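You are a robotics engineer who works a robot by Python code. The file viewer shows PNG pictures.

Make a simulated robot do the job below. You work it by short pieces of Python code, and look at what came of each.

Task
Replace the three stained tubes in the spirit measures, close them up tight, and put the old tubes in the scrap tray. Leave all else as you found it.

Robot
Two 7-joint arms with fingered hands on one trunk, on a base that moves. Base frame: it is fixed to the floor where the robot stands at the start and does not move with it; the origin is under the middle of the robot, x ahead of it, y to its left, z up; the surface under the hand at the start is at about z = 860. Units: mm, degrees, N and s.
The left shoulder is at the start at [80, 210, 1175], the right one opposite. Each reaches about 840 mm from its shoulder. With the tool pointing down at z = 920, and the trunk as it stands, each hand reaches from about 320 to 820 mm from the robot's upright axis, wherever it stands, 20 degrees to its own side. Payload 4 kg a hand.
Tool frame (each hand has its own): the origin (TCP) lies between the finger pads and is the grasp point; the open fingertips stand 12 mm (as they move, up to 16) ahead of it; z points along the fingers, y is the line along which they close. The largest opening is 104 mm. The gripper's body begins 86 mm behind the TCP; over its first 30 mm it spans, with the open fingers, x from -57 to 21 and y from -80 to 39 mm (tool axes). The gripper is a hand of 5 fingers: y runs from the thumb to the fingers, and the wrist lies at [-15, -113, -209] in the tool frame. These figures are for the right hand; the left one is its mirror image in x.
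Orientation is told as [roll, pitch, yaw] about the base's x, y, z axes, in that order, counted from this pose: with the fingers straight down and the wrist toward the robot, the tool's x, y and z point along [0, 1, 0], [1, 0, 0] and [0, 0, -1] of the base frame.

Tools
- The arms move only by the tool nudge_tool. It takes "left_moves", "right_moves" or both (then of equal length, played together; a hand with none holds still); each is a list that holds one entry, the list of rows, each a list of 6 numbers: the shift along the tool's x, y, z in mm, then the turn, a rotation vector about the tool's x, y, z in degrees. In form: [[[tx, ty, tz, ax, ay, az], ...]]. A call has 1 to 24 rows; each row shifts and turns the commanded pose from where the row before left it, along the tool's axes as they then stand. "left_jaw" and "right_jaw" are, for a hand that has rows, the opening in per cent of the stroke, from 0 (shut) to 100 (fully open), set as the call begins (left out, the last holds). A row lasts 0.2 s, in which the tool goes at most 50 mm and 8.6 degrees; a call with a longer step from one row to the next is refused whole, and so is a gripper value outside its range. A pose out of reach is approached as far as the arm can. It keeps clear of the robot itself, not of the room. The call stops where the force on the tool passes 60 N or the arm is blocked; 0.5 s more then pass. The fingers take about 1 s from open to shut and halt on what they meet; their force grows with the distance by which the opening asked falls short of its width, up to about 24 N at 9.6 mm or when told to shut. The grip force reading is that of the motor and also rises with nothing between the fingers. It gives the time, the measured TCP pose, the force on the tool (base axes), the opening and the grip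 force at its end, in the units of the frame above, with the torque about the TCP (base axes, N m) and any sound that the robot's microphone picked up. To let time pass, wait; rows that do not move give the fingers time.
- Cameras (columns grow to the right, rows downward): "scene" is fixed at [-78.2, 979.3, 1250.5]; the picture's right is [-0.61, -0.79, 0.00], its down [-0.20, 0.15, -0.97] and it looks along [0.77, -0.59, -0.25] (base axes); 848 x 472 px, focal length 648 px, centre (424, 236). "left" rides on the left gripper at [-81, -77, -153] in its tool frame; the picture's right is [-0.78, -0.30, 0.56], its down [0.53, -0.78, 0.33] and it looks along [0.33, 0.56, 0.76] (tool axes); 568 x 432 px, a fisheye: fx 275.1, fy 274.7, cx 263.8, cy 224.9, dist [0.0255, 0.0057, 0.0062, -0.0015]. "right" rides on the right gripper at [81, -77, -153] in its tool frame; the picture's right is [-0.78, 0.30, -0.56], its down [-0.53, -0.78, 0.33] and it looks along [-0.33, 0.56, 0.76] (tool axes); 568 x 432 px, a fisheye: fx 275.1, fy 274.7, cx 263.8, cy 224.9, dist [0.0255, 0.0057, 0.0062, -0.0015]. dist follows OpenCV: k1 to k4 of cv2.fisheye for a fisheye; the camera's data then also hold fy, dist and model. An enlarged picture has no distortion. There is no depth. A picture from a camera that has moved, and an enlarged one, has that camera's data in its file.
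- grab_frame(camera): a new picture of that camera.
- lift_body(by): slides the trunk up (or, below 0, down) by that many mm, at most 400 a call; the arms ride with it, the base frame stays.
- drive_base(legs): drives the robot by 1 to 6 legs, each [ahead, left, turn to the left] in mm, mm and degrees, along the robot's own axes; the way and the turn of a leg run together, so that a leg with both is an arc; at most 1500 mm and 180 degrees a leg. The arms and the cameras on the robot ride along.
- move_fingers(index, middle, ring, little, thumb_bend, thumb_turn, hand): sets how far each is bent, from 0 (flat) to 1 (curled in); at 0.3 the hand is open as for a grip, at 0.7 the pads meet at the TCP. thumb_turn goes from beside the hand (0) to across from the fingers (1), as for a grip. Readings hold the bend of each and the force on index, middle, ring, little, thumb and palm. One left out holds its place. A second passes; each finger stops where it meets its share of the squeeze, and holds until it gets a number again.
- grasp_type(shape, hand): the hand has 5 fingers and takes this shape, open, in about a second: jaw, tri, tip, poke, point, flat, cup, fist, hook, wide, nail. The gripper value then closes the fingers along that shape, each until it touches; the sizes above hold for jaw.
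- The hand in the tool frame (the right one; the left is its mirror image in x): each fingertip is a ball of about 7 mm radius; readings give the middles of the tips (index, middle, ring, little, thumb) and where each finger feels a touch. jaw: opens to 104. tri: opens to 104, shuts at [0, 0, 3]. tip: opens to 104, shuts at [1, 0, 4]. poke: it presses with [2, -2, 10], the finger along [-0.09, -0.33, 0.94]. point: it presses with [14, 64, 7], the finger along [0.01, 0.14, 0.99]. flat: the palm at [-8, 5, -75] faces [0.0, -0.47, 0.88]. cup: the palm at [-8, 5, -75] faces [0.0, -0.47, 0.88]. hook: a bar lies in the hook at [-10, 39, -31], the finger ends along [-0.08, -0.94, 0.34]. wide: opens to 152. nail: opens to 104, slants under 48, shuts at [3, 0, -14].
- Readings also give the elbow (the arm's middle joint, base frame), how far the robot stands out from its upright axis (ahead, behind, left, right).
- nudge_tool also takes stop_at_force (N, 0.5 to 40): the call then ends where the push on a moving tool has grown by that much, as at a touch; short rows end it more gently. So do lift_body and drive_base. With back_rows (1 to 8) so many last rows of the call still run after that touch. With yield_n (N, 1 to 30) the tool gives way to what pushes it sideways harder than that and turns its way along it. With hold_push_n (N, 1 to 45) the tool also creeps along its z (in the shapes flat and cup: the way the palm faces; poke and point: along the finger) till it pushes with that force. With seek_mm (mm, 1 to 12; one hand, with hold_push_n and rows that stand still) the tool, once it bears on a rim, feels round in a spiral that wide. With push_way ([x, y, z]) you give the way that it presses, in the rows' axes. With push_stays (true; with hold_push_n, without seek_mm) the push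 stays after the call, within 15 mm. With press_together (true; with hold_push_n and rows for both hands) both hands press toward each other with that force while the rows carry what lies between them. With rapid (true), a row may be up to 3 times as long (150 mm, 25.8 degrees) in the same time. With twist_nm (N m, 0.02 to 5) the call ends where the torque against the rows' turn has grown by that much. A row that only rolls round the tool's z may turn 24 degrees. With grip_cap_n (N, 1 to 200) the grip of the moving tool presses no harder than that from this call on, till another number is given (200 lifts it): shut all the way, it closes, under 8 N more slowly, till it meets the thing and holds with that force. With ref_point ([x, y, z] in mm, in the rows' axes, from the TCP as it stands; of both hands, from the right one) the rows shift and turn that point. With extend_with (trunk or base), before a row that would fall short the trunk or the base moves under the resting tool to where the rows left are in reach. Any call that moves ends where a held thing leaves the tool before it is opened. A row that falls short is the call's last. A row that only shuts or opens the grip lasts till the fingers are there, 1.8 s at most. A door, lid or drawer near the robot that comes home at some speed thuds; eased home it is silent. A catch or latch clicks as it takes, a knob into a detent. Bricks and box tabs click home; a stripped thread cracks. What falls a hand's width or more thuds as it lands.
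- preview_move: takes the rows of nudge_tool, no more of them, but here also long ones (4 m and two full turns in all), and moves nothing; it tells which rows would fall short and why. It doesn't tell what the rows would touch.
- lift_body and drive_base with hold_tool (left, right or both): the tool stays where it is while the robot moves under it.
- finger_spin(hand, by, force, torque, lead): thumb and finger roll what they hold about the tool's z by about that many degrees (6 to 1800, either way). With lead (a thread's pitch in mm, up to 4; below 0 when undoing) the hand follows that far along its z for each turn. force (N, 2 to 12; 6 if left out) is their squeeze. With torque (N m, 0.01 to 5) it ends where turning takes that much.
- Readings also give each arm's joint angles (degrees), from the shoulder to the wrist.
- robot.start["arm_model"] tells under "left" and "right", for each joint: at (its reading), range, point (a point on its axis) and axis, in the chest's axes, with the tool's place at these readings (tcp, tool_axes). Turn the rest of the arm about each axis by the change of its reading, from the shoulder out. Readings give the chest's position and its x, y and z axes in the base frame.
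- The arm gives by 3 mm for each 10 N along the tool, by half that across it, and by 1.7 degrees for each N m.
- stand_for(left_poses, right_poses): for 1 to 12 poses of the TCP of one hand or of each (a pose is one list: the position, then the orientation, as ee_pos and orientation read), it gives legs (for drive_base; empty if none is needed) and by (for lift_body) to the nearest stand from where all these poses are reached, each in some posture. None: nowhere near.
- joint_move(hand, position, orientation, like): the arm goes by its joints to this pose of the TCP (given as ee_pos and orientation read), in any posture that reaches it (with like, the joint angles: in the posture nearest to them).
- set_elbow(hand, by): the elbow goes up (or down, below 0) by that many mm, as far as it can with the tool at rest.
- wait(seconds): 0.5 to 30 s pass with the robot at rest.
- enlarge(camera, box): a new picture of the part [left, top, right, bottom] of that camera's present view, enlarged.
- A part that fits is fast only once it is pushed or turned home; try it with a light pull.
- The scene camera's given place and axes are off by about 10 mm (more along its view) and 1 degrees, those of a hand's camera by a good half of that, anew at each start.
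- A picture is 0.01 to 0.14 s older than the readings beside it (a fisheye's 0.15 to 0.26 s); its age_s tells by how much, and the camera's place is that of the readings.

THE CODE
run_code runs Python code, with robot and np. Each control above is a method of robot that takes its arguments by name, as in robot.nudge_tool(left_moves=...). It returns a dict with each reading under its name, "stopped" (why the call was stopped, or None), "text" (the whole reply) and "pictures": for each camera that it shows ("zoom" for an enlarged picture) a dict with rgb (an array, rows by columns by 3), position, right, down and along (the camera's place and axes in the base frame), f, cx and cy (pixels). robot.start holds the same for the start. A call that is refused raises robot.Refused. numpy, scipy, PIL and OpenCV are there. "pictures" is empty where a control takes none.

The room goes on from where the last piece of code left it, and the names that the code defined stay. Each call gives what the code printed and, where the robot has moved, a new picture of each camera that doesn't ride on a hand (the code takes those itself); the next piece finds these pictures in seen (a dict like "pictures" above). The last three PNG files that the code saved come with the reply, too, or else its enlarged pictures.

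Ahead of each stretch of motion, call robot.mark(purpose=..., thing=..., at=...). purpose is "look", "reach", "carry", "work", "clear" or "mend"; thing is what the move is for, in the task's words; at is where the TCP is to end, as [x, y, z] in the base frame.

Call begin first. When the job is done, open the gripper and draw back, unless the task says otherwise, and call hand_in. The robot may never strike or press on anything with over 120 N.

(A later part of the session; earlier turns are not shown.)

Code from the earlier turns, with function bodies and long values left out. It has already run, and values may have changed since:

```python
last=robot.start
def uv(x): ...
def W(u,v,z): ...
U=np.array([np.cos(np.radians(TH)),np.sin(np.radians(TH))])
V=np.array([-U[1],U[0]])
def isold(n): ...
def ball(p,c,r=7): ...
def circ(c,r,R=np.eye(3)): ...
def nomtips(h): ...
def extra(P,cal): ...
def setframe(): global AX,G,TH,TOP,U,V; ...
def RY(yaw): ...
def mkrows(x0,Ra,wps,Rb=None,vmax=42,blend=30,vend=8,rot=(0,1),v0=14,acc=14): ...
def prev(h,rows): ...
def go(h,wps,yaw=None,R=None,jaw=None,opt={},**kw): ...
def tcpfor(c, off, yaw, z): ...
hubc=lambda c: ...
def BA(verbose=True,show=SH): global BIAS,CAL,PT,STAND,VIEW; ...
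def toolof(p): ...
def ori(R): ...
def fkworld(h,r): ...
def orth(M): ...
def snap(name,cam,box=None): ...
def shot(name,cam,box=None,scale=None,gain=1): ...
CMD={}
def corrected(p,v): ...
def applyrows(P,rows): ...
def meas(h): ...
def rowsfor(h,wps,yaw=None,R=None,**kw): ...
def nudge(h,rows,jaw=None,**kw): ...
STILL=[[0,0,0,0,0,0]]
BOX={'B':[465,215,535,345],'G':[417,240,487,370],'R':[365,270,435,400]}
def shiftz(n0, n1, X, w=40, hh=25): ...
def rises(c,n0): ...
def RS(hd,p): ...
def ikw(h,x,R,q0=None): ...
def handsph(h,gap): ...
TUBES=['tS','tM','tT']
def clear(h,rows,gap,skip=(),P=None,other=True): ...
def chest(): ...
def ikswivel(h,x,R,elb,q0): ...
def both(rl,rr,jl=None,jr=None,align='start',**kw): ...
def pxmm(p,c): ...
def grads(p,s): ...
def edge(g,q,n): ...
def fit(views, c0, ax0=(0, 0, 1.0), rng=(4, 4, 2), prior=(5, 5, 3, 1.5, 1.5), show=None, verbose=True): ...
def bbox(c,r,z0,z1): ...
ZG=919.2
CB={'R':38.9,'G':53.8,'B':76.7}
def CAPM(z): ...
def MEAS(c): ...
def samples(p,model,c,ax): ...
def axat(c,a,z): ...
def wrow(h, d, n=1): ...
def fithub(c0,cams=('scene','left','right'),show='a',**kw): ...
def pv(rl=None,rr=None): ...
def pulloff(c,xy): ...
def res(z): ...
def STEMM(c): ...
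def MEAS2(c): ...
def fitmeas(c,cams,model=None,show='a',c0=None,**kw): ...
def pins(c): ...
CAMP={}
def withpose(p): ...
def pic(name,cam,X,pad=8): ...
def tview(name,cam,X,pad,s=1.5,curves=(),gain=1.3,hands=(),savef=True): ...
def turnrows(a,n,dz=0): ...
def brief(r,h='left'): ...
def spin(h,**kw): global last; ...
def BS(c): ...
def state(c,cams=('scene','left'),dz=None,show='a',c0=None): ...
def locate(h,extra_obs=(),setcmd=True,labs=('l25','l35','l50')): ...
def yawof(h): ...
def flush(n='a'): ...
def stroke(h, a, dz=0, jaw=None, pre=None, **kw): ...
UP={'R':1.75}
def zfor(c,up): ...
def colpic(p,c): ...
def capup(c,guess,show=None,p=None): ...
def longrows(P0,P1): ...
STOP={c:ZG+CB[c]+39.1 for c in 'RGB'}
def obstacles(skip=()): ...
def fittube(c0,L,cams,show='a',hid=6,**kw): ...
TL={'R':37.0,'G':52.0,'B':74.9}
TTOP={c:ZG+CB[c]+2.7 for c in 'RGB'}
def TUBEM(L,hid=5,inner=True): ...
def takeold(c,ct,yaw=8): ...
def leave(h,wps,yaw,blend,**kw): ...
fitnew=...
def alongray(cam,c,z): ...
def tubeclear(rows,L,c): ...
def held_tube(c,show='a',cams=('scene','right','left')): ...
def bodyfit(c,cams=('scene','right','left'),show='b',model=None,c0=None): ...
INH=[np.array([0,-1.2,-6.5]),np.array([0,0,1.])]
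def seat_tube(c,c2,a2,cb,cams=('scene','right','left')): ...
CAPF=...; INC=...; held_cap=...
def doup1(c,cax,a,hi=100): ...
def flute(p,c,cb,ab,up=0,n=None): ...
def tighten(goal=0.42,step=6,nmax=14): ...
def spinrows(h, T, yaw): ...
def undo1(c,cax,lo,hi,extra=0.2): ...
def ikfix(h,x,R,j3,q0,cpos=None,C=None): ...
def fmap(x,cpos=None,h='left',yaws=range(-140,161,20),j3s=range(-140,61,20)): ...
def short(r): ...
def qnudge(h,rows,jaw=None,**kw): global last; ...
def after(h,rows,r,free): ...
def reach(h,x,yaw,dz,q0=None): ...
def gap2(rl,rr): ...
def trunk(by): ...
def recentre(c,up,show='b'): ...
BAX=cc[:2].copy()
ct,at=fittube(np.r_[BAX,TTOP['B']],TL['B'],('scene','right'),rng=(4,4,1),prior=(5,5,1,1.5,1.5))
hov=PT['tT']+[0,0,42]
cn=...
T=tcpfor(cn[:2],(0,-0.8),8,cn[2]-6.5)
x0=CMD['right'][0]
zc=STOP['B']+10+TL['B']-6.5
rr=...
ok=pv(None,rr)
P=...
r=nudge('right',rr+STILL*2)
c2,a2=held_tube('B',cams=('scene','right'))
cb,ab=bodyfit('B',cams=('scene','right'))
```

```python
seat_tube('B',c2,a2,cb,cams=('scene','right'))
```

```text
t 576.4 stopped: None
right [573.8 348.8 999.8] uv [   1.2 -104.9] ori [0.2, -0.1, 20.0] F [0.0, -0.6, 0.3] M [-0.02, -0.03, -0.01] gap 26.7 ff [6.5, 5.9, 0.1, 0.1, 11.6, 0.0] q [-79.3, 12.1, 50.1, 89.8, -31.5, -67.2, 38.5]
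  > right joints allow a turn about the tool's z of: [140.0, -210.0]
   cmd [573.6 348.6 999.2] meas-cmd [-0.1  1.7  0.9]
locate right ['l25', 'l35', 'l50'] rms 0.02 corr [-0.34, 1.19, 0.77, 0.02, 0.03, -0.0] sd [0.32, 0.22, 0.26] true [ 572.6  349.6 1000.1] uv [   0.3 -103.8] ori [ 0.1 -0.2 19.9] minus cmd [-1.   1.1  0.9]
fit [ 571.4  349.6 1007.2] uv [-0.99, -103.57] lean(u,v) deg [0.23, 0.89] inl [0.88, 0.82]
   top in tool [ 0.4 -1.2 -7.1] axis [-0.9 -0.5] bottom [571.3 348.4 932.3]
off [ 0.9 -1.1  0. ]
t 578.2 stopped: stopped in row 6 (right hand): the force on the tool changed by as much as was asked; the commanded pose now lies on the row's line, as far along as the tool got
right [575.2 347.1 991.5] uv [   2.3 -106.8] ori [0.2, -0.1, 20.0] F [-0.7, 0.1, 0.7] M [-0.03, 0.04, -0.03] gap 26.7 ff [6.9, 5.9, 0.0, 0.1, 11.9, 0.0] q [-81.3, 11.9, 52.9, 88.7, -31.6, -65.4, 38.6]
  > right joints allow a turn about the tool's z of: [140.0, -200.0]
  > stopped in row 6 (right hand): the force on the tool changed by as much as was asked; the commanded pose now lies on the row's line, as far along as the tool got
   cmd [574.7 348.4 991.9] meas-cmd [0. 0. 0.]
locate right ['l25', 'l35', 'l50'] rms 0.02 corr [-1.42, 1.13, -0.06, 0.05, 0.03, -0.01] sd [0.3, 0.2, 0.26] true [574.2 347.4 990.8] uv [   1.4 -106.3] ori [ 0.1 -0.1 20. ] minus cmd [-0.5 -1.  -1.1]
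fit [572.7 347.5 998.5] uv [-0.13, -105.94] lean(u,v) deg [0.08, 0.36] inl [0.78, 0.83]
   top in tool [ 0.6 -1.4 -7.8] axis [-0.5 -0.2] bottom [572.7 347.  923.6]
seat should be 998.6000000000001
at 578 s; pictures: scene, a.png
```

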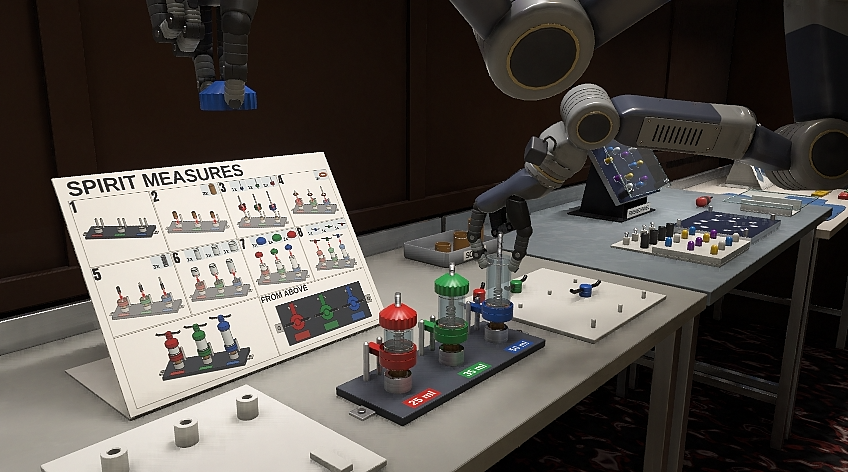

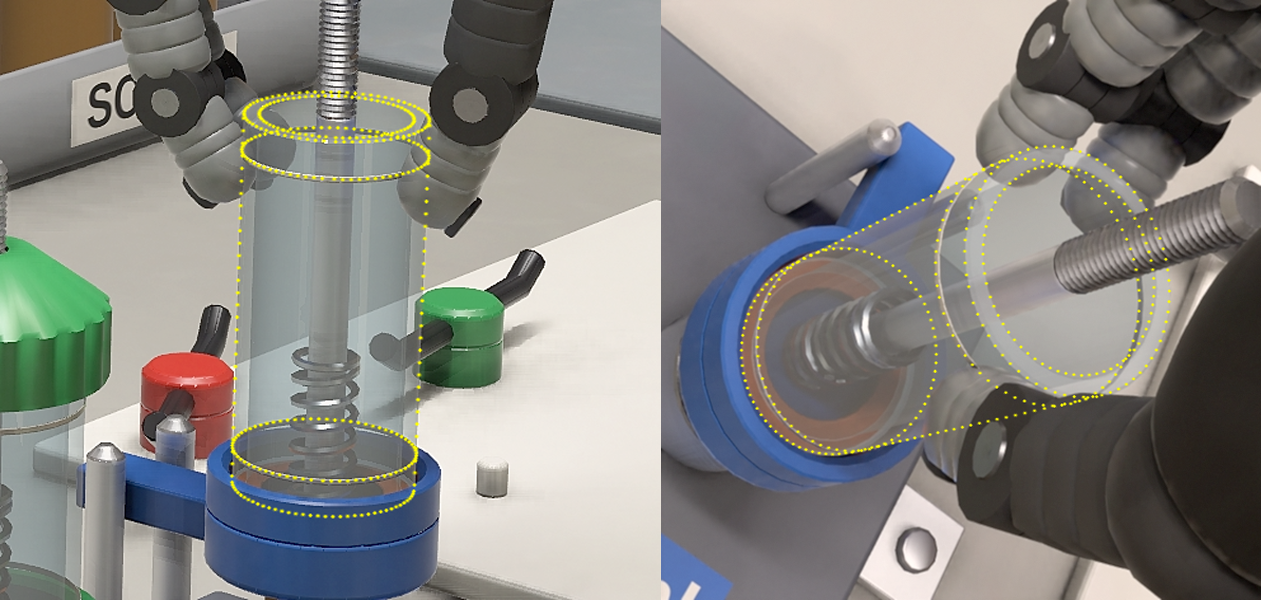

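```python
x0=CMD['right'][0]
rr0=STILL+wrow('right',[0,0,3]);P0=applyrows(CMD['right'],rr0)
rr=rr0+mkrows(P0[0],P0[1],[x0+[0,0,90],W(25,-210,1090),W(70,-430,1060)],RY(8),blend=[28,60],v0=12,vmax=46)
INC[0]=np.array([-1.,-1,10.8]);INC[1]=np.array([0,0,1.])
T=tcpfor(cb[:2],INC[0][:2],10,STOP['B']+6+11)
rl=rowsfor('left',[W(-5,-30,1135),T+[0,0,25],T],10,blend=[70,20],vmax=46,vend=6)
print(len(rr),len(rl))
n=22;rl2=STILL*(n-2-len(rl))+rl+STILL*2;rr2=rr+STILL*(n-len(rr))
gap2(rl2,rr2);clear('right',rr,50,skip='B',other=False);clear('left',rl,45,skip='B',other=False);ok=pv(rl2,rr2)
if ok:
    robot.mark(purpose='carry',thing='blue cap, back onto its stem (right hand draws back)',at=[*cb[:2],zfor('B',3.75)])
    r=both(rl2,rr2,jr=50)
    locate('left');c2,a2=held_cap()
    cb1=cb.copy();cb,ab=bodyfit('B',cams=('scene','left'))
    print('stem top',cb+ab*(STOP['B']-ZG),'cap bore top',c2+a2*23)
```

```text
15 14
hands gap [332, 331, 329, 318, 301, 322, 345, 353, 349, 340, 331, 319, 297, 265, 224, 176, 138, 114, 109, 108, 108, 108]
clear {}
clear {}
   preview: every row is in reach
t 584.5 stopped: None
left [ 576.1  348.1 1052.5] uv [   3.3 -106. ] ori [-0.1, 0.1, 21.3] F [-0.5, 0.2, 0.8] M [0.03, -0.05, 0.01] gap 36.9 ff [5.7, 4.4, 0.0, 0.0, 10.0, 0.0] q [-64.5, 15.6, 32.7, 94.7, -23.9, -73.9, 24.6]
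right [ 705.8   42.  1058.9] uv [  68.9 -431.9] ori [0.3, 0.0, 19.5] F [0.2, -0.7, 0.3] M [-0.01, -0.01, 0.01] gap 51.9 ff [0.0, 0.0, 0.1, 0.1, 0.0, 0.0] q [-36.9, 12.7, 75.7, 106.4, 8.1, -78.4, -34.0]
  > left joints allow a turn about the tool's z of: [210.0, -150.0]
  > right joints allow a turn about the tool's z of: [210.0, -70.0]
   cmd [ 572.7  348.7 1052. ] meas-cmd [1.1 1.  0. ]
   cmd [ 706.5   44.1 1060. ] meas-cmd [-1.5 -1.1 -1. ]
locate left ['l35', 'l50'] rms 0.02 corr [-3.22, 0.47, -0.35, 0.04, 0.01, -0.02] sd [0.44, 0.35, 0.51] true [ 574.8  349.4 1053.6] uv [   2.3 -104.4] ori [-0.1  0.1 21.4] minus cmd [2.1 0.8 1.6]
fit [ 574.   348.3 1039.9] uv [1.33, -105.36] lean(u,v) deg [0.52, 0.36] inl [0.73, 0.92]
   cap bottom in tool [-0.7 -1.1 13.7] axis [-0.2 -0.5]
fit [572.1 347.5 919.3] uv [-0.71, -105.81] lean(u,v) deg [0.1, 0.42] inl [0.94, 0.79]
stem top [ 572.1  348.3 1035.1] cap bore top [ 574.2  348.5 1062.9]
at 584 s; pictures: scene, a.png, b.png
```

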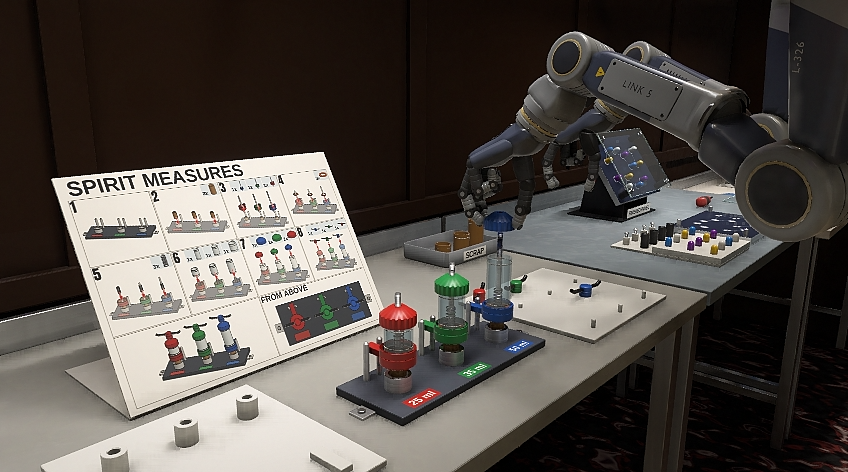

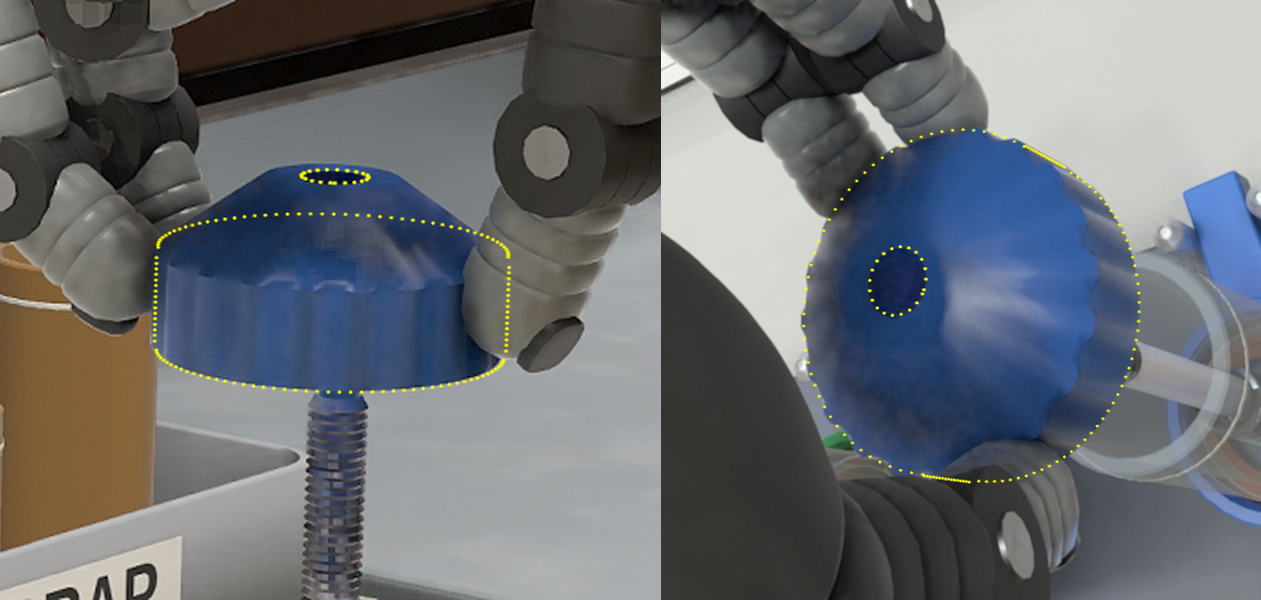

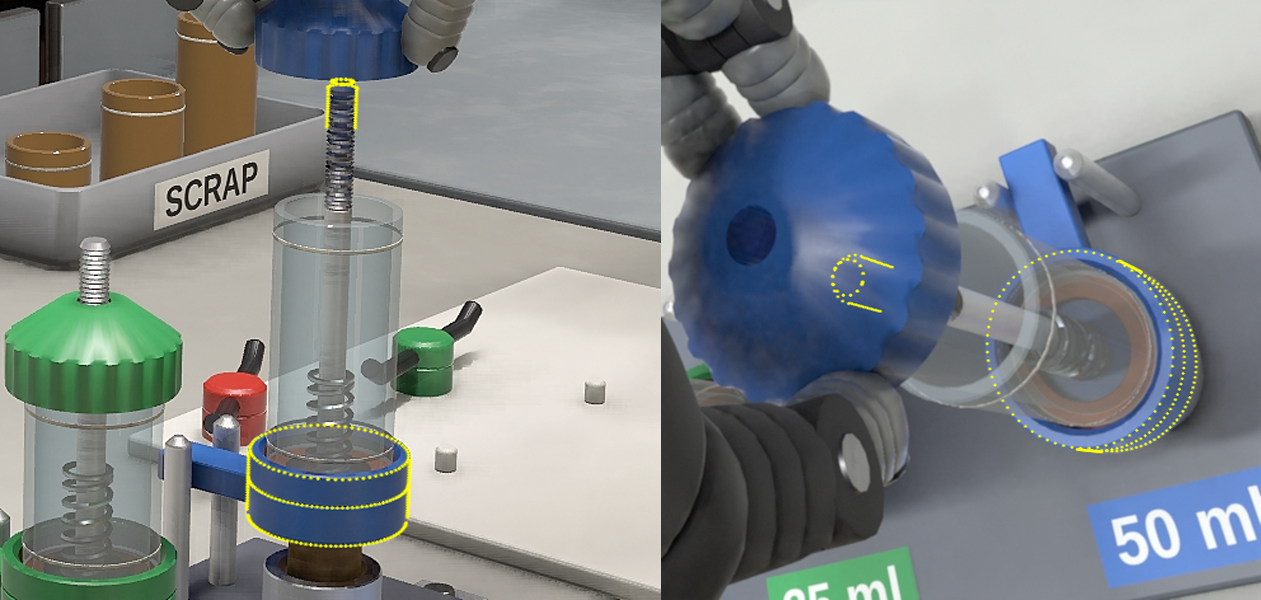

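```python
st=np.array([572.5,347.9]);d=np.r_[st-(c2+a2*10)[:2],0];print(d)
tot=c2[2]-(ZG+CB['B']+3.75)+1.2
r=nudge('left',wrow('left',d+[0,0,-2])+wrow('left',[0,0,-(tot-2)],9),stop_at_force=3)
print(capup('B',4,True));flush()
a=yawof('left')+130
ok=pv(turnrows(a,2)+turnrows(-245,2)+turnrows(245,2)+turnrows(-245,2)+turnrows(245,2))
gap2(turnrows(-105,7),STILL*7)
```

```text
[-1.6 -0.5  0. ]
t 587.0 stopped: None
left [ 573.7  347.4 1012.1] uv [   0.9 -106.2] ori [-0.1, 0.0, 21.2] F [0.9, -0.1, 1.6] M [-0.04, -0.03, -0.02] gap 37.1 ff [5.7, 4.8, 0.0, 0.1, 10.1, 0.0] q [-64.8, 12.2, 32.2, 89.8, -23.6, -67.0, 28.7]
  > left joints allow a turn about the tool's z of: [200.0, -150.0]
   cmd [ 573.2  348.9 1012.2] meas-cmd [-1.8 -0.3 -0.2]
   cap up 3.63 body lift -0.35
(np.float64(3.625019664710564), np.float64(-0.34502180110143854))
   preview: every row is in reach
hands gap [98, 92, 97, 74, 60, 59, 71]
at 587 s; pictures: scene, a.png
```

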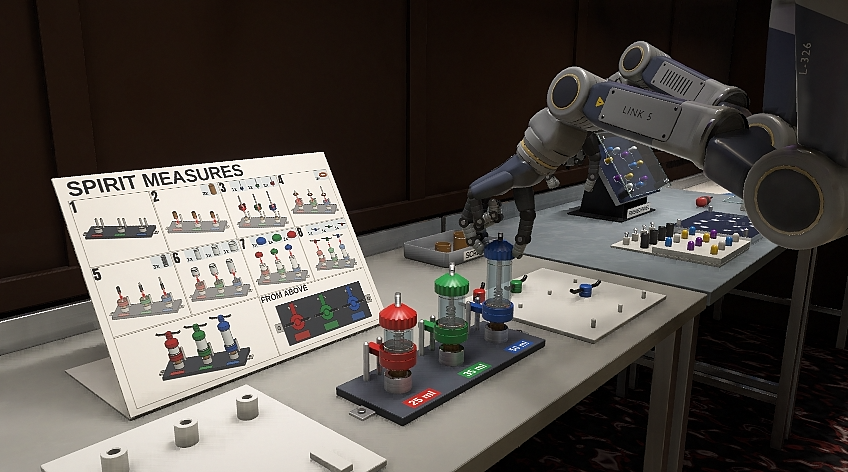

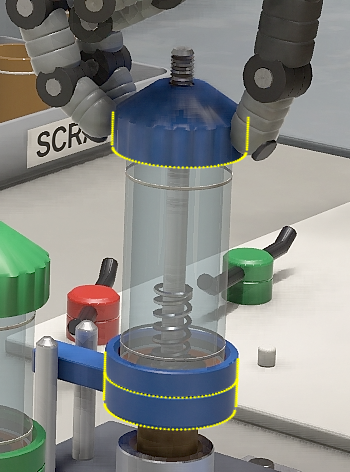

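```python
robot.mark(purpose='work',thing='blue cap, screw down',at=[*cb[:2],zfor('B',0)])
UP['B']=3.75
r=stroke('left',-a,-a/360*1.25-0.4,twist_nm=0.15);TURN=a
UP['B']-=a/360*1.25
print(r['left_joint angles'],meas('left')[0]);print(UP['B'],capup('B',UP['B'],True))
CAX=np.array([572.8,348.2])
for k in range(3):
    if last['stopped']:break
    doup1('B',CAX,245,hi=115);TURN+=245;print(meas('left')[0],last['left_fingertips'],last['left_elbow'])
flush();print(TURN)
```

```text
yaw -118.3 Mz 0.01 F [-0.1, -1.2, 2.9] gap 36.5 ff [8.2, 6.5, 0.1, 0.0, 13.8, 0.0]  []
[-18.4, 45.7, -4.1, 40.6, 34.5, -106.2, -120.5] [ 571.5  349.2 1011.8]
   cap up 3.32 body lift -0.99
3.2647112303265216 (np.float64(3.3155075453209264), np.float64(-0.9869644585131709))
   yaw 127.0 Mz -0.02 F [-0.4, 0.7, -0.5] gap 53.8 ff [0.0, 0.1, 0.1, 0.1, 0.0, 0.1]  []
   yaw -118.2 Mz 0.0 F [-0.1, 0.7, 1.5] gap 35.9 ff [6.2, 7.3, 0.0, 0.0, 13.4, 0.1]  []
   cap up 2.48 body lift -0.48
   expected 2.41 seen 2.08 t 596.1 [-17.5, 45.6, -7.0, 40.4, 36.5, -105.1, -120.1]
[ 570.7  349.8 1007.1] [[-8.8, 23.5, 3.9], [9.2, 25.3, 5.6], [25.0, -5.3, -65.3], [36.7, -5.9, -69.4], [0.1, -27.6, 3.3]] [335.8, 414.3, 1224.1]
   yaw 127.2 Mz 0.01 F [0.1, -0.4, 0.7] gap 54.2 ff [0.1, 0.1, 0.0, 0.0, 0.1, 0.1]  []
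   yaw -118.2 Mz -0.02 F [0.7, -1.5, 3.0] gap 35.5 ff [7.5, 8.0, 0.0, 0.1, 11.2, 0.1]  []
   cap up 1.36 body lift -1.17
   expected 1.56 seen 0.96 t 603.3 [-16.5, 45.7, -9.5, 40.1, 38.8, -104.8, -119.5]
[ 569.9  348.1 1008.7] [[-9.0, 26.7, 4.3], [8.7, 23.5, 3.5], [25.5, -4.9, -64.7], [36.8, -6.1, -69.5], [-0.5, -26.9, 2.4]] [334.7, 419.0, 1221.9]
   yaw 127.0 Mz 0.0 F [-0.2, -0.5, 1.0] gap 54.0 ff [0.0, 0.0, 0.0, 0.0, 0.1, 0.0]  []
   yaw -118.3 Mz 0.04 F [0.6, 0.4, 2.1] gap 37.4 ff [6.3, 7.0, 0.1, 0.0, 13.4, 0.1]  []
   cap up 1.21 body lift -0.95
   expected 0.71 seen 0.81 t 610.5 [-16.6, 45.6, -9.5, 40.0, 38.5, -104.4, -119.6]
[ 570.3  348.4 1007.1] [[-9.5, 24.0, 3.4], [9.2, 25.1, 2.6], [25.0, -5.3, -65.3], [36.8, -6.4, -70.5], [-1.1, -28.0, 2.7]] [335.8, 420.9, 1223.8]
874.7631656659618
at 610 s; pictures: scene, a.png
```

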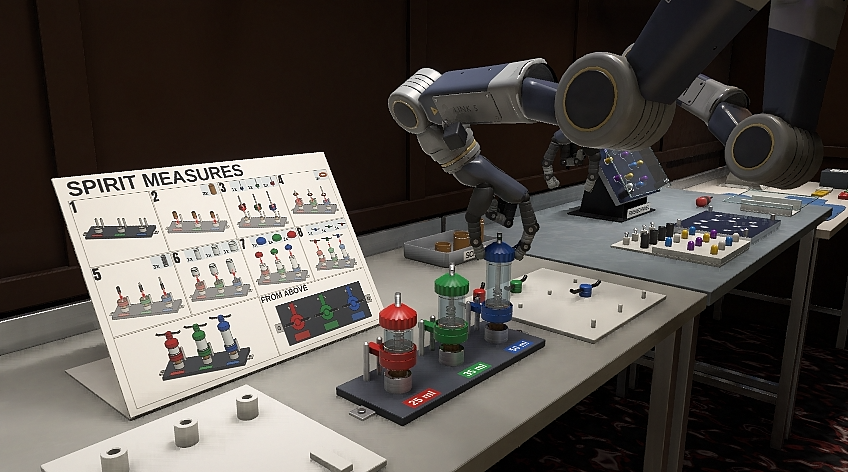

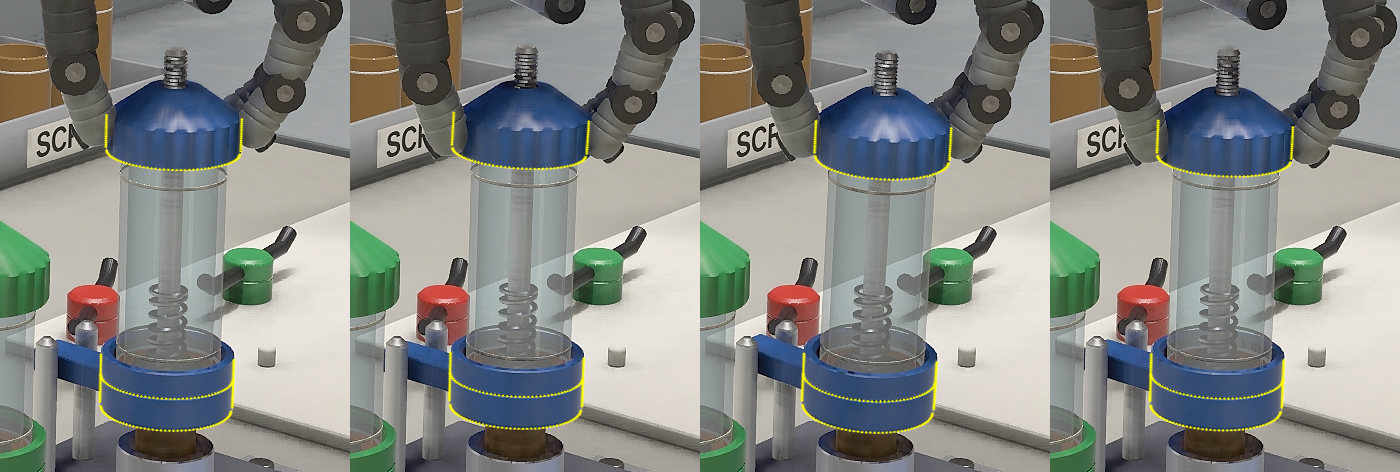

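```python
d=np.r_[CAX,zfor('B',UP['B'])]-CMD['left'][0]
stroke('left',118-yawof('left'),d[2],jaw=52,pre=wrow('left',[d[0],d[1],0]))
o,cc=recentre('B',UP['B'])
sh=np.clip([o[0],o[1]+0.6],-3,3)*0.8 if np.hypot(o[0],o[1]+.6)>1.2 else [0,0]
rows=[[float(sh[0]),float(sh[1]),0,0,0,0]]+[[0,0,.08,0,0,23]]*7+[[0,0,.05,0,0,14]]+[[0,0,.03,0,0,10]]+[[0,0,.02,0,0,6]]*7
r=qnudge('left',rows,jaw=0,grip_cap_n=14,twist_nm=0.12)
print(yawof('left'),'turned',TURN+118-yawof('left'),r['left_fingertips'])
print(capup('B',0.2,True));flush()
```

```text
yaw 130.0 Mz -0.08 F [0.1, 0.0, 0.7] gap 54.1 ff [0.1, 0.0, 0.0, 0.0, 0.1, 0.0]  []
locate left no labels [ 570.1  347.9 1006.1]
fit [571.2 348.1 997.8] uv [-1.46, -105.01] lean(u,v) deg [-2.37, 0.61] inl [0.49, 0.89]
cap in tool [-0.8 -0.6  8.4] off axis [-1.3 -0.6]
   yaw -94.2 Mz 0.1 F [0.8, 0.3, -0.7] gap 36.3 ff [6.2, 6.9, 0.1, 0.0, 13.5, 0.0] stopped in row 17 (left hand): the torque grew by the amount asked; the commanded pose is now the measured one []
-105.79673308569778 turned 1098.5598987516596 [[-9.5, 25.6, 4.2], [8.7, 24.9, 4.2], [24.7, -4.1, -65.6], [36.8, -5.9, -71.0], [-0.6, -26.6, 2.8]]
   cap up -0.35 body lift -0.89
(np.float64(-0.3549214472933073), np.float64(-0.888842987991552))
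at 619 s; pictures: scene, b.png, a.png
```

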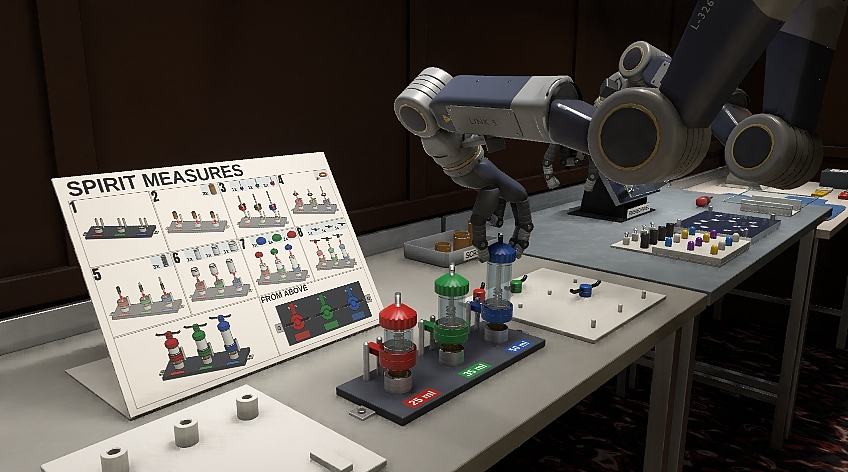

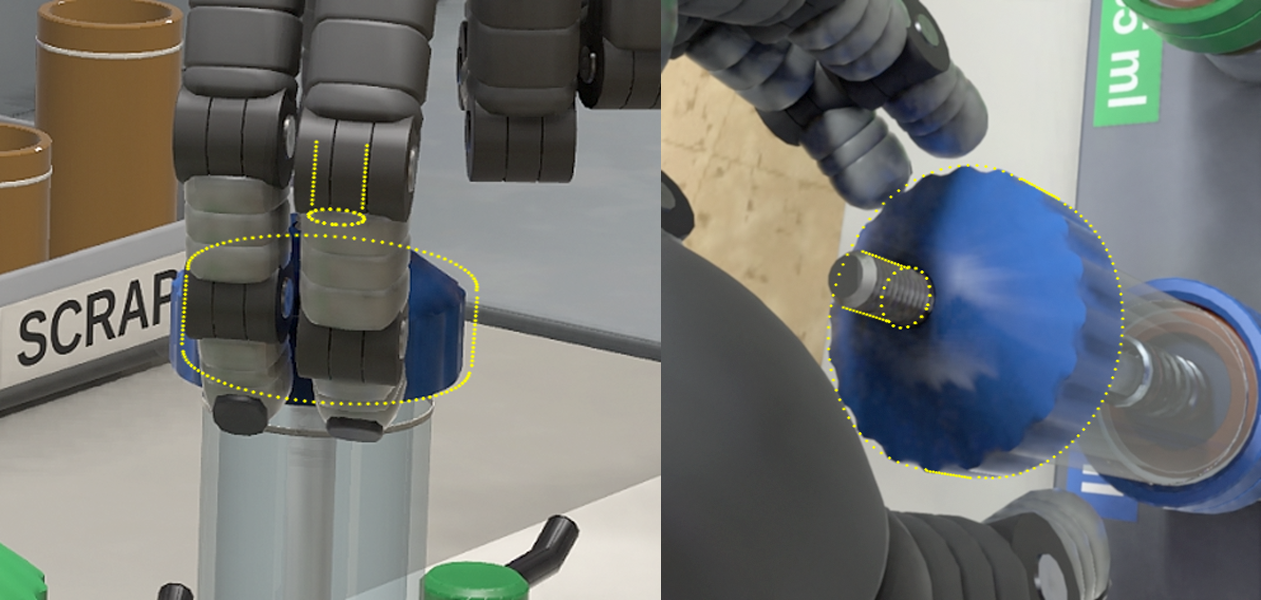

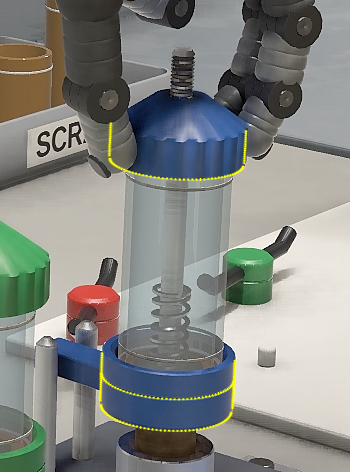

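```python
assert pv(turnrows(48,4))
robot.mark(purpose='work',thing='blue cap, tighten',at=CMD['left'][0].tolist())
r=qnudge('left',STILL+turnrows(4,1),jaw=0,grip_cap_n=200)
tighten(0.42,nmax=7)
print(yawof('left'));print(capup('B',0.,True));flush()
```

```text
preview: every row is in reach
   yaw -97.7 Mz 0.2 F [-0.1, -0.7, 0.1] gap 33.5 ff [11.4, 12.8, 0.1, 0.0, 24.6, 0.1]  []
   yaw -104.2 Mz 0.12 F [0.2, 1.2, 0.3] gap 32.8 ff [10.7, 13.8, 0.0, 0.0, 25.0, 0.0]  []
      tips x [-9.4  9.2 -0.1] y [ 25.3  24.7 -27.1]
   yaw -109.5 Mz 0.29 F [1.4, 1.1, 1.4] gap 33.2 ff [11.5, 12.9, 0.1, 0.1, 25.9, 0.0]  []
      tips x [-9.4  8.3 -3.4] y [ 25.3  23.7 -26.7]
   yaw -115.5 Mz 0.35 F [0.7, 1.0, 2.5] gap 33.1 ff [12.2, 12.7, 0.0, 0.0, 26.4, 0.0]  []
      tips x [-8.6  8.3 -3.4] y [ 26.5  23.7 -26.7]
   yaw -121.9 Mz 0.28 F [2.2, 0.6, 0.4] gap 31.6 ff [11.9, 10.3, 0.0, 0.0, 20.6, 0.0]  []
      tips x [-8.8  9.4  2.9] y [ 25.2  22.2 -25.7]
   yaw -127.6 Mz 0.29 F [1.2, 1.3, 3.2] gap 31.5 ff [13.7, 9.5, 0.1, 0.0, 22.0, 0.0]  []
      tips x [-8.8  8.8 -1.2] y [ 25.2  20.9 -25.9]
   yaw -133.5 Mz 0.42 F [2.1, 0.6, 2.3] gap 31.6 ff [14.7, 9.1, 0.0, 0.0, 23.2, 0.0]  []
      tips x [-9.2  8.3 -2.9] y [ 25.4  20.  -26.3]
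-145.7967177713145
   cap up -1.31 body lift -1.3
(np.float64(-1.3114796915803737), np.float64(-1.2992346313751568))
at 624 s; pictures: scene, a.png
```

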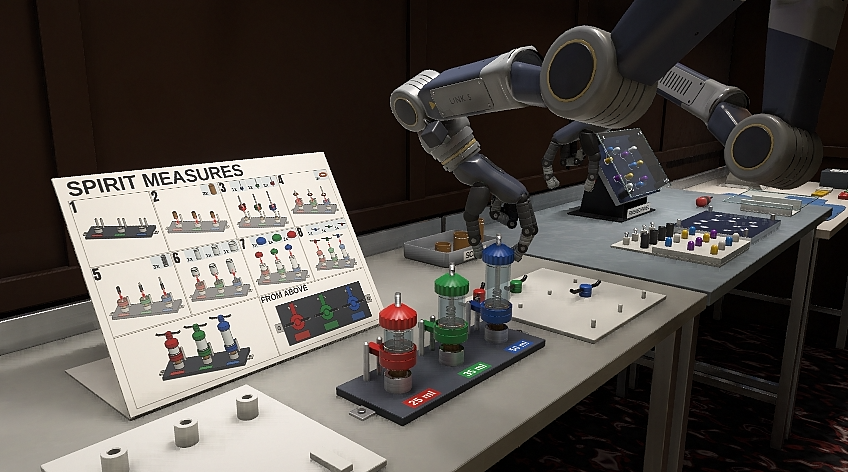

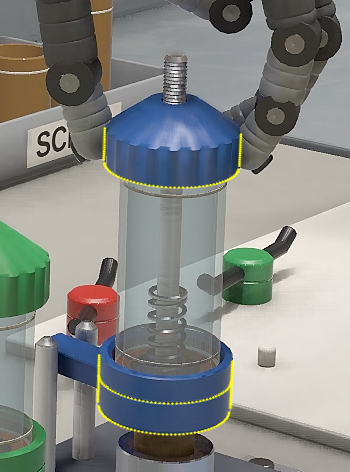

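```python
assert pv(turnrows(12,2))
r=qnudge('left',turnrows(5,2),twist_nm=0.2);print(r['left_fingertips'],r['left_moment'])
shot('g1','scene',BOX['B'],1)
```

```text
preview: every row is in reach
   yaw -139.2 Mz 0.04 F [-2.2, -3.0, -0.3] gap 21.5 ff [4.1, 0.0, 0.1, 0.0, 0.1, 0.0]  []
[[-6.7, 9.0, 0.1], [9.0, 12.2, 1.3], [24.7, -4.1, -65.6], [36.4, -6.3, -71.7], [2.8, 3.1, -6.5]] [0.03, 0.03, 0.04]
at 625 s; pictures: scene, g1.png
```

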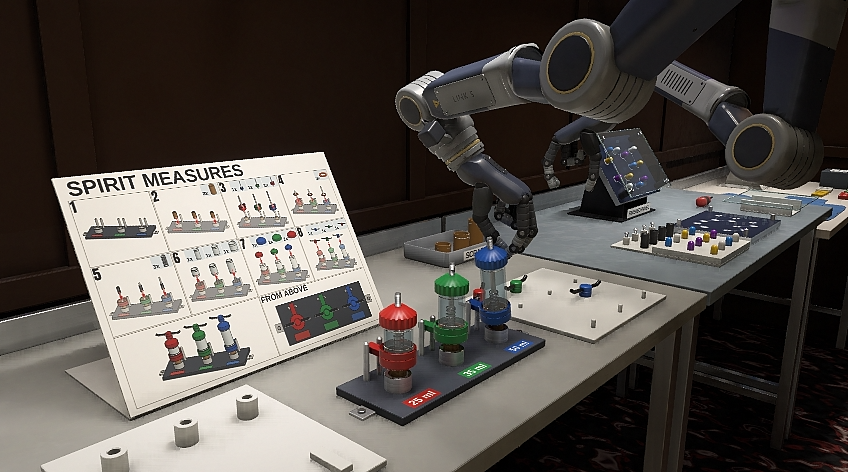

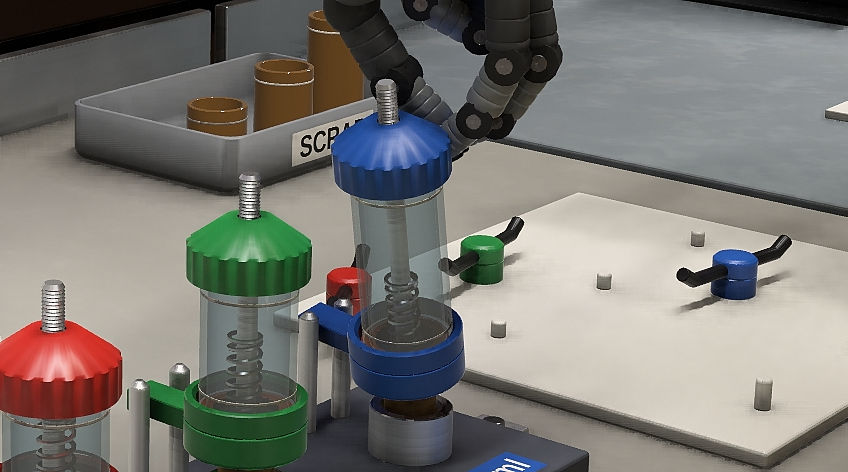

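```python
print(last['text'])
locate('left')
shot('l1','left',None,1.5)
xt,Rt=CAMP['left']['tool']
for n,t in zip('imrlt',last['left_fingertips']):print(n,np.round(uv(xt+Rt@np.array(t)),1),round((xt+Rt@np.array(t))[2],1))
best=None
c0=np.r_[W(-3,-105+22,0)[:2],993];a0=np.r_[V*0.2,1.];X=bbox(c0,36,c0[2]-25,c0[2]+45)
cc,ac=fit([(pic('c'+k,k,X),CAPF+[('cyl',3.9,25,38)]) for k in ('scene','left')],c0,a0,show='a',rng=(9,9,4),prior=(12,12,5,8,8))
print(Rt.T@(cc-xt))
```

```text
time: 625.1
left_ee_pos: [571.2, 345.9, 1005.0]
left_orientation: [-0.2, 0.2, -139.2]
left_ft_force: [-2.2, -3.0, -0.3]
left_moment: [0.03, 0.03, 0.04]
left_finger_gap: 21.5
left_finger_force: 20.3
left_shape: tri
left_bend: [0.71, 0.69, 1.0, 1.0, 0.84, 1.0]
left_finger forces: [4.1, 0.0, 0.1, 0.0, 0.1, 0.0]
left_fingertips: [[-6.7, 9.0, 0.1], [9.0, 12.2, 1.3], [24.7, -4.1, -65.6], [36.4, -6.3, -71.7], [2.8, 3.1, -6.5]]
left_touch: [[-9.2, 8.5, 1.9], -, -, -, -]
left_joint angles: [-20.2, 53.5, -14.8, 26.4, 36.3, -107.2, -137.5]
left_elbow: [367.9, 412.6, 1252.7]
right_ee_pos: [706.0, 41.4, 1060.0]
right_orientation: [0.3, 0.0, 19.5]
right_ft_force: [-0.1, 0.7, 0.0]
right_moment: [-0.03, 0.01, 0.0]
right_finger_gap: 51.9
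right_finger_force: 0.1
right_shape: tri
right_bend: [0.5, 0.5, 0.95, 0.96, 0.5, 1.0]
right_finger forces: [0.0, 0.1, 0.1, 0.0, 0.0, 0.0]
right_fingertips: [[8.3, 32.9, 3.9], [-9.5, 32.7, 3.9], [-25.1, -7.1, -55.7], [-35.7, -8.2, -61.8], [-0.1, -33.5, 2.8]]
right_joint angles: [-37.0, 12.5, 75.8, 106.6, 8.3, -78.5, -34.0]
right_elbow: [337.9, 70.5, 1153.1]
left joints allow a turn about the tool's z of: [40.0, -300.0]
trunk travel left (down, up): [-822.0, 18.0]
robot x, y, heading: [160.8, 158.2, 26.5]
stands out: [622.0, 270.0, 291.0, 414.0]
chest position: [164.2, 159.8, 1446.3]
chest axes: [[0.8934, 0.4492, -0.0018], [-0.4492, 0.8934, 0.0011], [0.0021, -0.0002, 1.0]]
locate left no labels [ 569.1  346.9 1004.6]
i [ -14.9 -104.3] 1004.4
m [ -10.  -119.6] 1003.2
r [  11.7 -125.6] 1070.1
l [  19.3 -134.8] 1076.2
t [  -5.1 -109.8] 1011.0
fit [560.7 374.2 996.3] uv [-6.49, -77.33] lean(u,v) deg [0.0, 10.73] inl [0.9, 0.58]
[-26.2 -11.5   8.4]
at 625 s; pictures: l1.png, a.png
```

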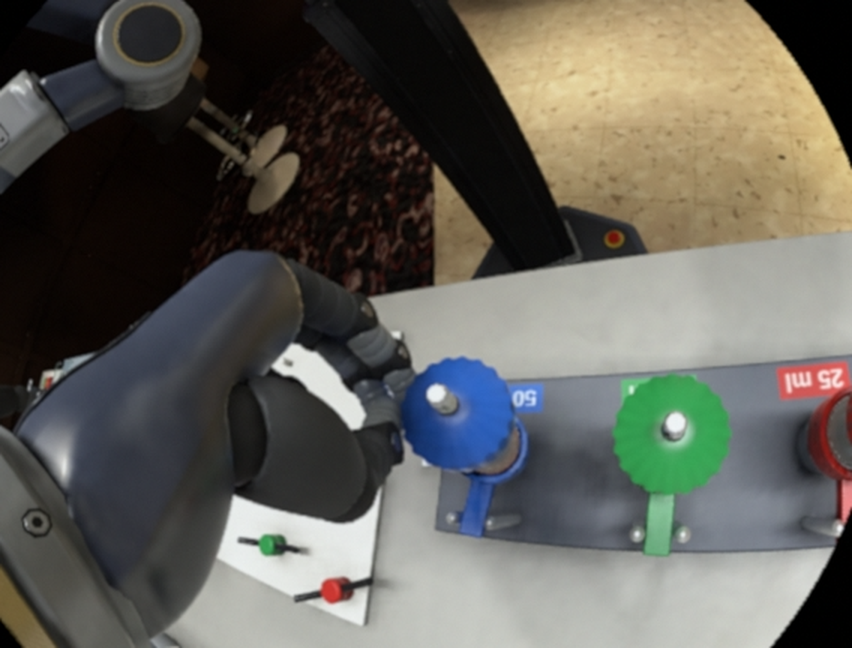

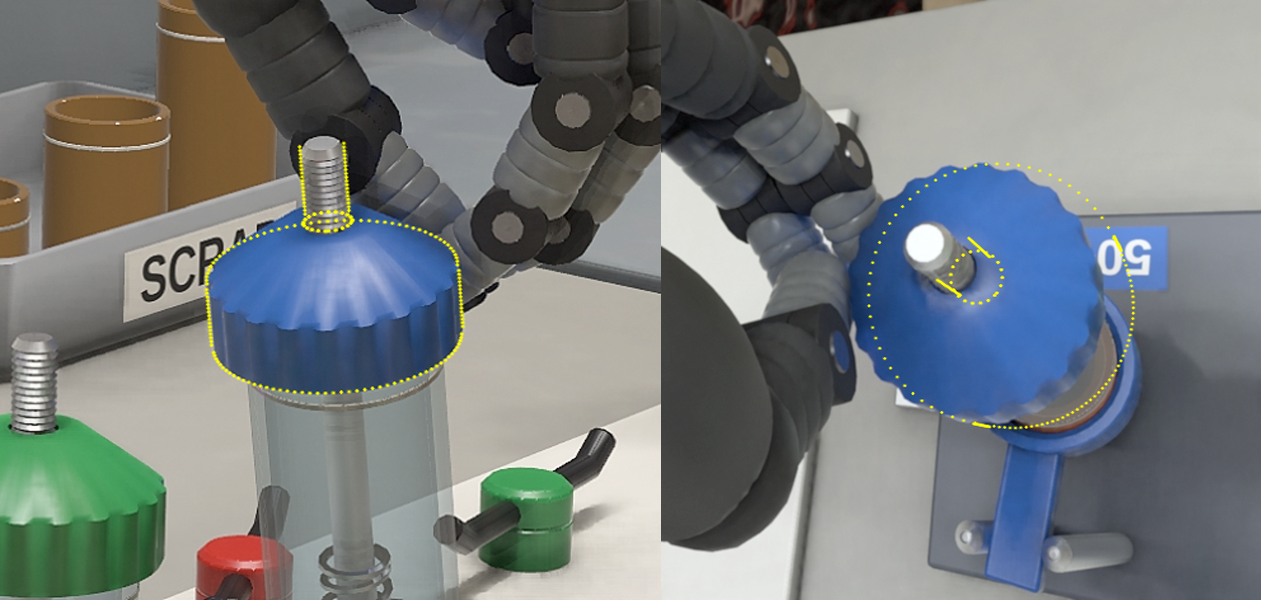

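```python
CMD['left']=meas('left')
d=np.r_[-3*U-32*V,0]
rows=[wrow('left',d*f)[0] for f in(.08,.14,.16,.16,.16,.16,.14)]+STILL*2
ok=pv(rows)
if ok:
    robot.mark(purpose='mend',thing='blue 50 ml measure, let it stand upright again',at=(CMD['left'][0]+d).tolist())
    r=nudge('left',rows)
    shot('g1','scene',BOX['B'],1);shot('l1','left',None,1.5)
```

```text
preview: every row is in reach
t 626.5 stopped: stopped in row 5 (left hand): the held thing left the tool; the commanded pose is now the measured one
left [ 574.2  336.3 1006.4] uv [  -0.9 -117.2] ori [-0.1, 0.3, -139.2] F [0.2, -0.3, -0.2] M [-0.01, 0.01, 0.02] gap 1.4 ff [0.0, 0.0, 0.0, 0.0, 0.0, 0.0] q [-21.6, 53.9, -14.6, 25.8, 36.5, -106.4, -136.6]
  > left joints allow a turn about the tool's z of: [40.0, -300.0]
  > stopped in row 5 (left hand): the held thing left the tool; the commanded pose is now the measured one
   cmd [ 571.9  337.6 1006.3] meas-cmd [0. 0. 0.]
at 627 s; pictures: scene, g1.png, l1.png
```

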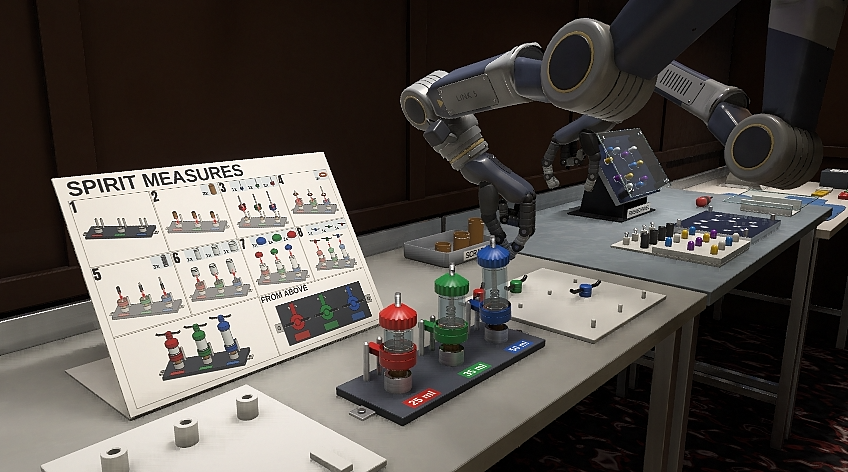

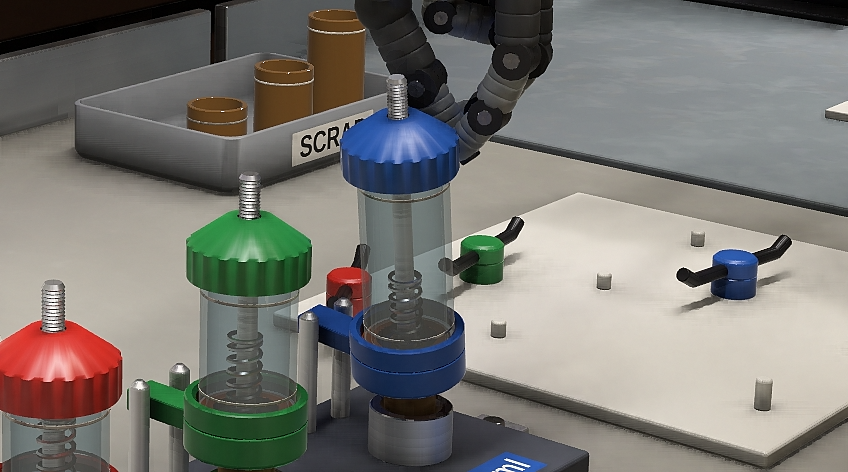

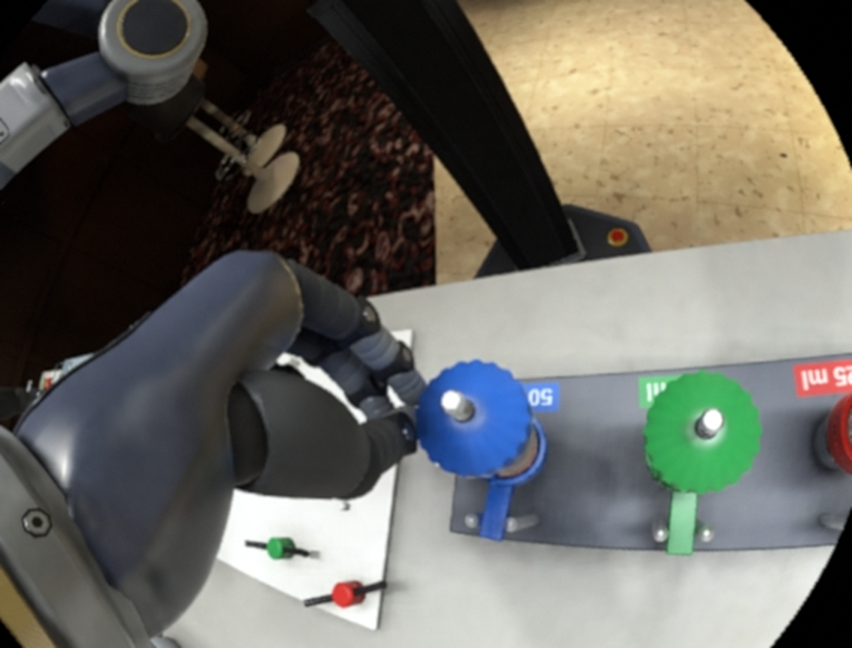

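```python
locate('left')
c0=np.r_[W(-3,-88,0)[:2],996];a0=np.r_[V*0.14,1.];X=bbox(c0,36,c0[2]-25,c0[2]+45)
CAPM=CAPF+[('cyl',3.9,25,38)]
cc,ac=fit([(pic('c'+k,k,X),CAPM) for k in ('scene','left')],c0,a0,show='b',rng=(7,7,3),prior=(12,12,5,5,5))
x0=CMD['left'][0];g=cc+ac*7
r1=rowsfor('left',[x0-10*np.r_[V,0]+[0,0,8],x0-10*np.r_[V,0]+[0,0,52]],-130,blend=8,v0=6,acc=8,vmax=25,vend=15,rot=(.4,1))
P=applyrows(CMD['left'],r1);hov=np.r_[g[:2],1050]
r2=mkrows(P[0],P[1],[hov],RY(-80),v0=10,vend=6)
ok=pv(r1+r2);print(len(r1),len(r2))
if ok and abs(uv(cc)[1]+88)<6:
    robot.mark(purpose='mend',thing='blue 50 ml measure, stand it upright again',at=[*g[:2],zfor('B',0)])
    r=nudge('left',r1);r=nudge('left',r2+STILL*2,jaw=58)
    locate('left');X=bbox(cc,30,cc[2]-22,cc[2]+42)
    cc,ac=fit([(pic('c'+k,k,X),CAPM) for k in ('scene','left')],cc,ac,show='a',rng=(5,5,3),prior=(8,8,5,4,4))
```

```text
locate left no labels [ 572.3  337.4 1005.6]
fit [564.6 366.9 996. ] uv [-4.09, -85.3] lean(u,v) deg [-1.54, 9.0] inl [0.88, 0.92]
   preview: every row is in reach
7 10
t 628.4 stopped: None
left [ 575.8  325.6 1056.6] uv [  -1.5 -128. ] ori [-0.2, 0.0, -118.3] F [-0.5, -0.5, -0.5] M [0.01, 0.0, 0.01] gap 0.0 ff [0.1, 0.0, 0.0, 0.0, 0.0, 0.1] q [-19.5, 47.1, -7.3, 47.2, 39.2, -111.1, -112.5]
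  > left joints allow a turn about the tool's z of: [70.0, -290.0]
   cmd [ 574.   327.8 1058.3] meas-cmd [-0.4 -0.9 -1.8]
t 630.9 stopped: None
left [ 565.9  366.  1049.8] uv [ -3.  -86.4] ori [-0.3, 0.2, -68.3] F [0.1, -0.4, 0.4] M [-0.01, -0.02, 0.0] gap 59.1 ff [0.0, 0.0, 0.1, 0.0, 0.0, 0.1] q [-15.9, 27.5, 3.6, 75.9, 35.0, -96.4, -76.1]
  > left joints allow a turn about the tool's z of: [120.0, -250.0]
   cmd [ 564.2  367.9 1050. ] meas-cmd [-0.6 -0.6 -0.3]
locate left ['l35', 'l50'] rms 0.04 corr [-2.45, 1.25, -0.05, -0.08, -0.02, 0.13] sd [0.44, 0.42, 0.31] true [ 564.6  367.2 1049.8] uv [ -4. -85.] ori [ -0.1   0.1 -68.2] minus cmd [ 0.4 -0.7 -0.2]
fit [568.4 363.4 998.4] uv [-1.11, -89.43] lean(u,v) deg [-0.4, 7.58] inl [0.81, 0.29]
at 631 s; pictures: scene, b.png, a.png
```

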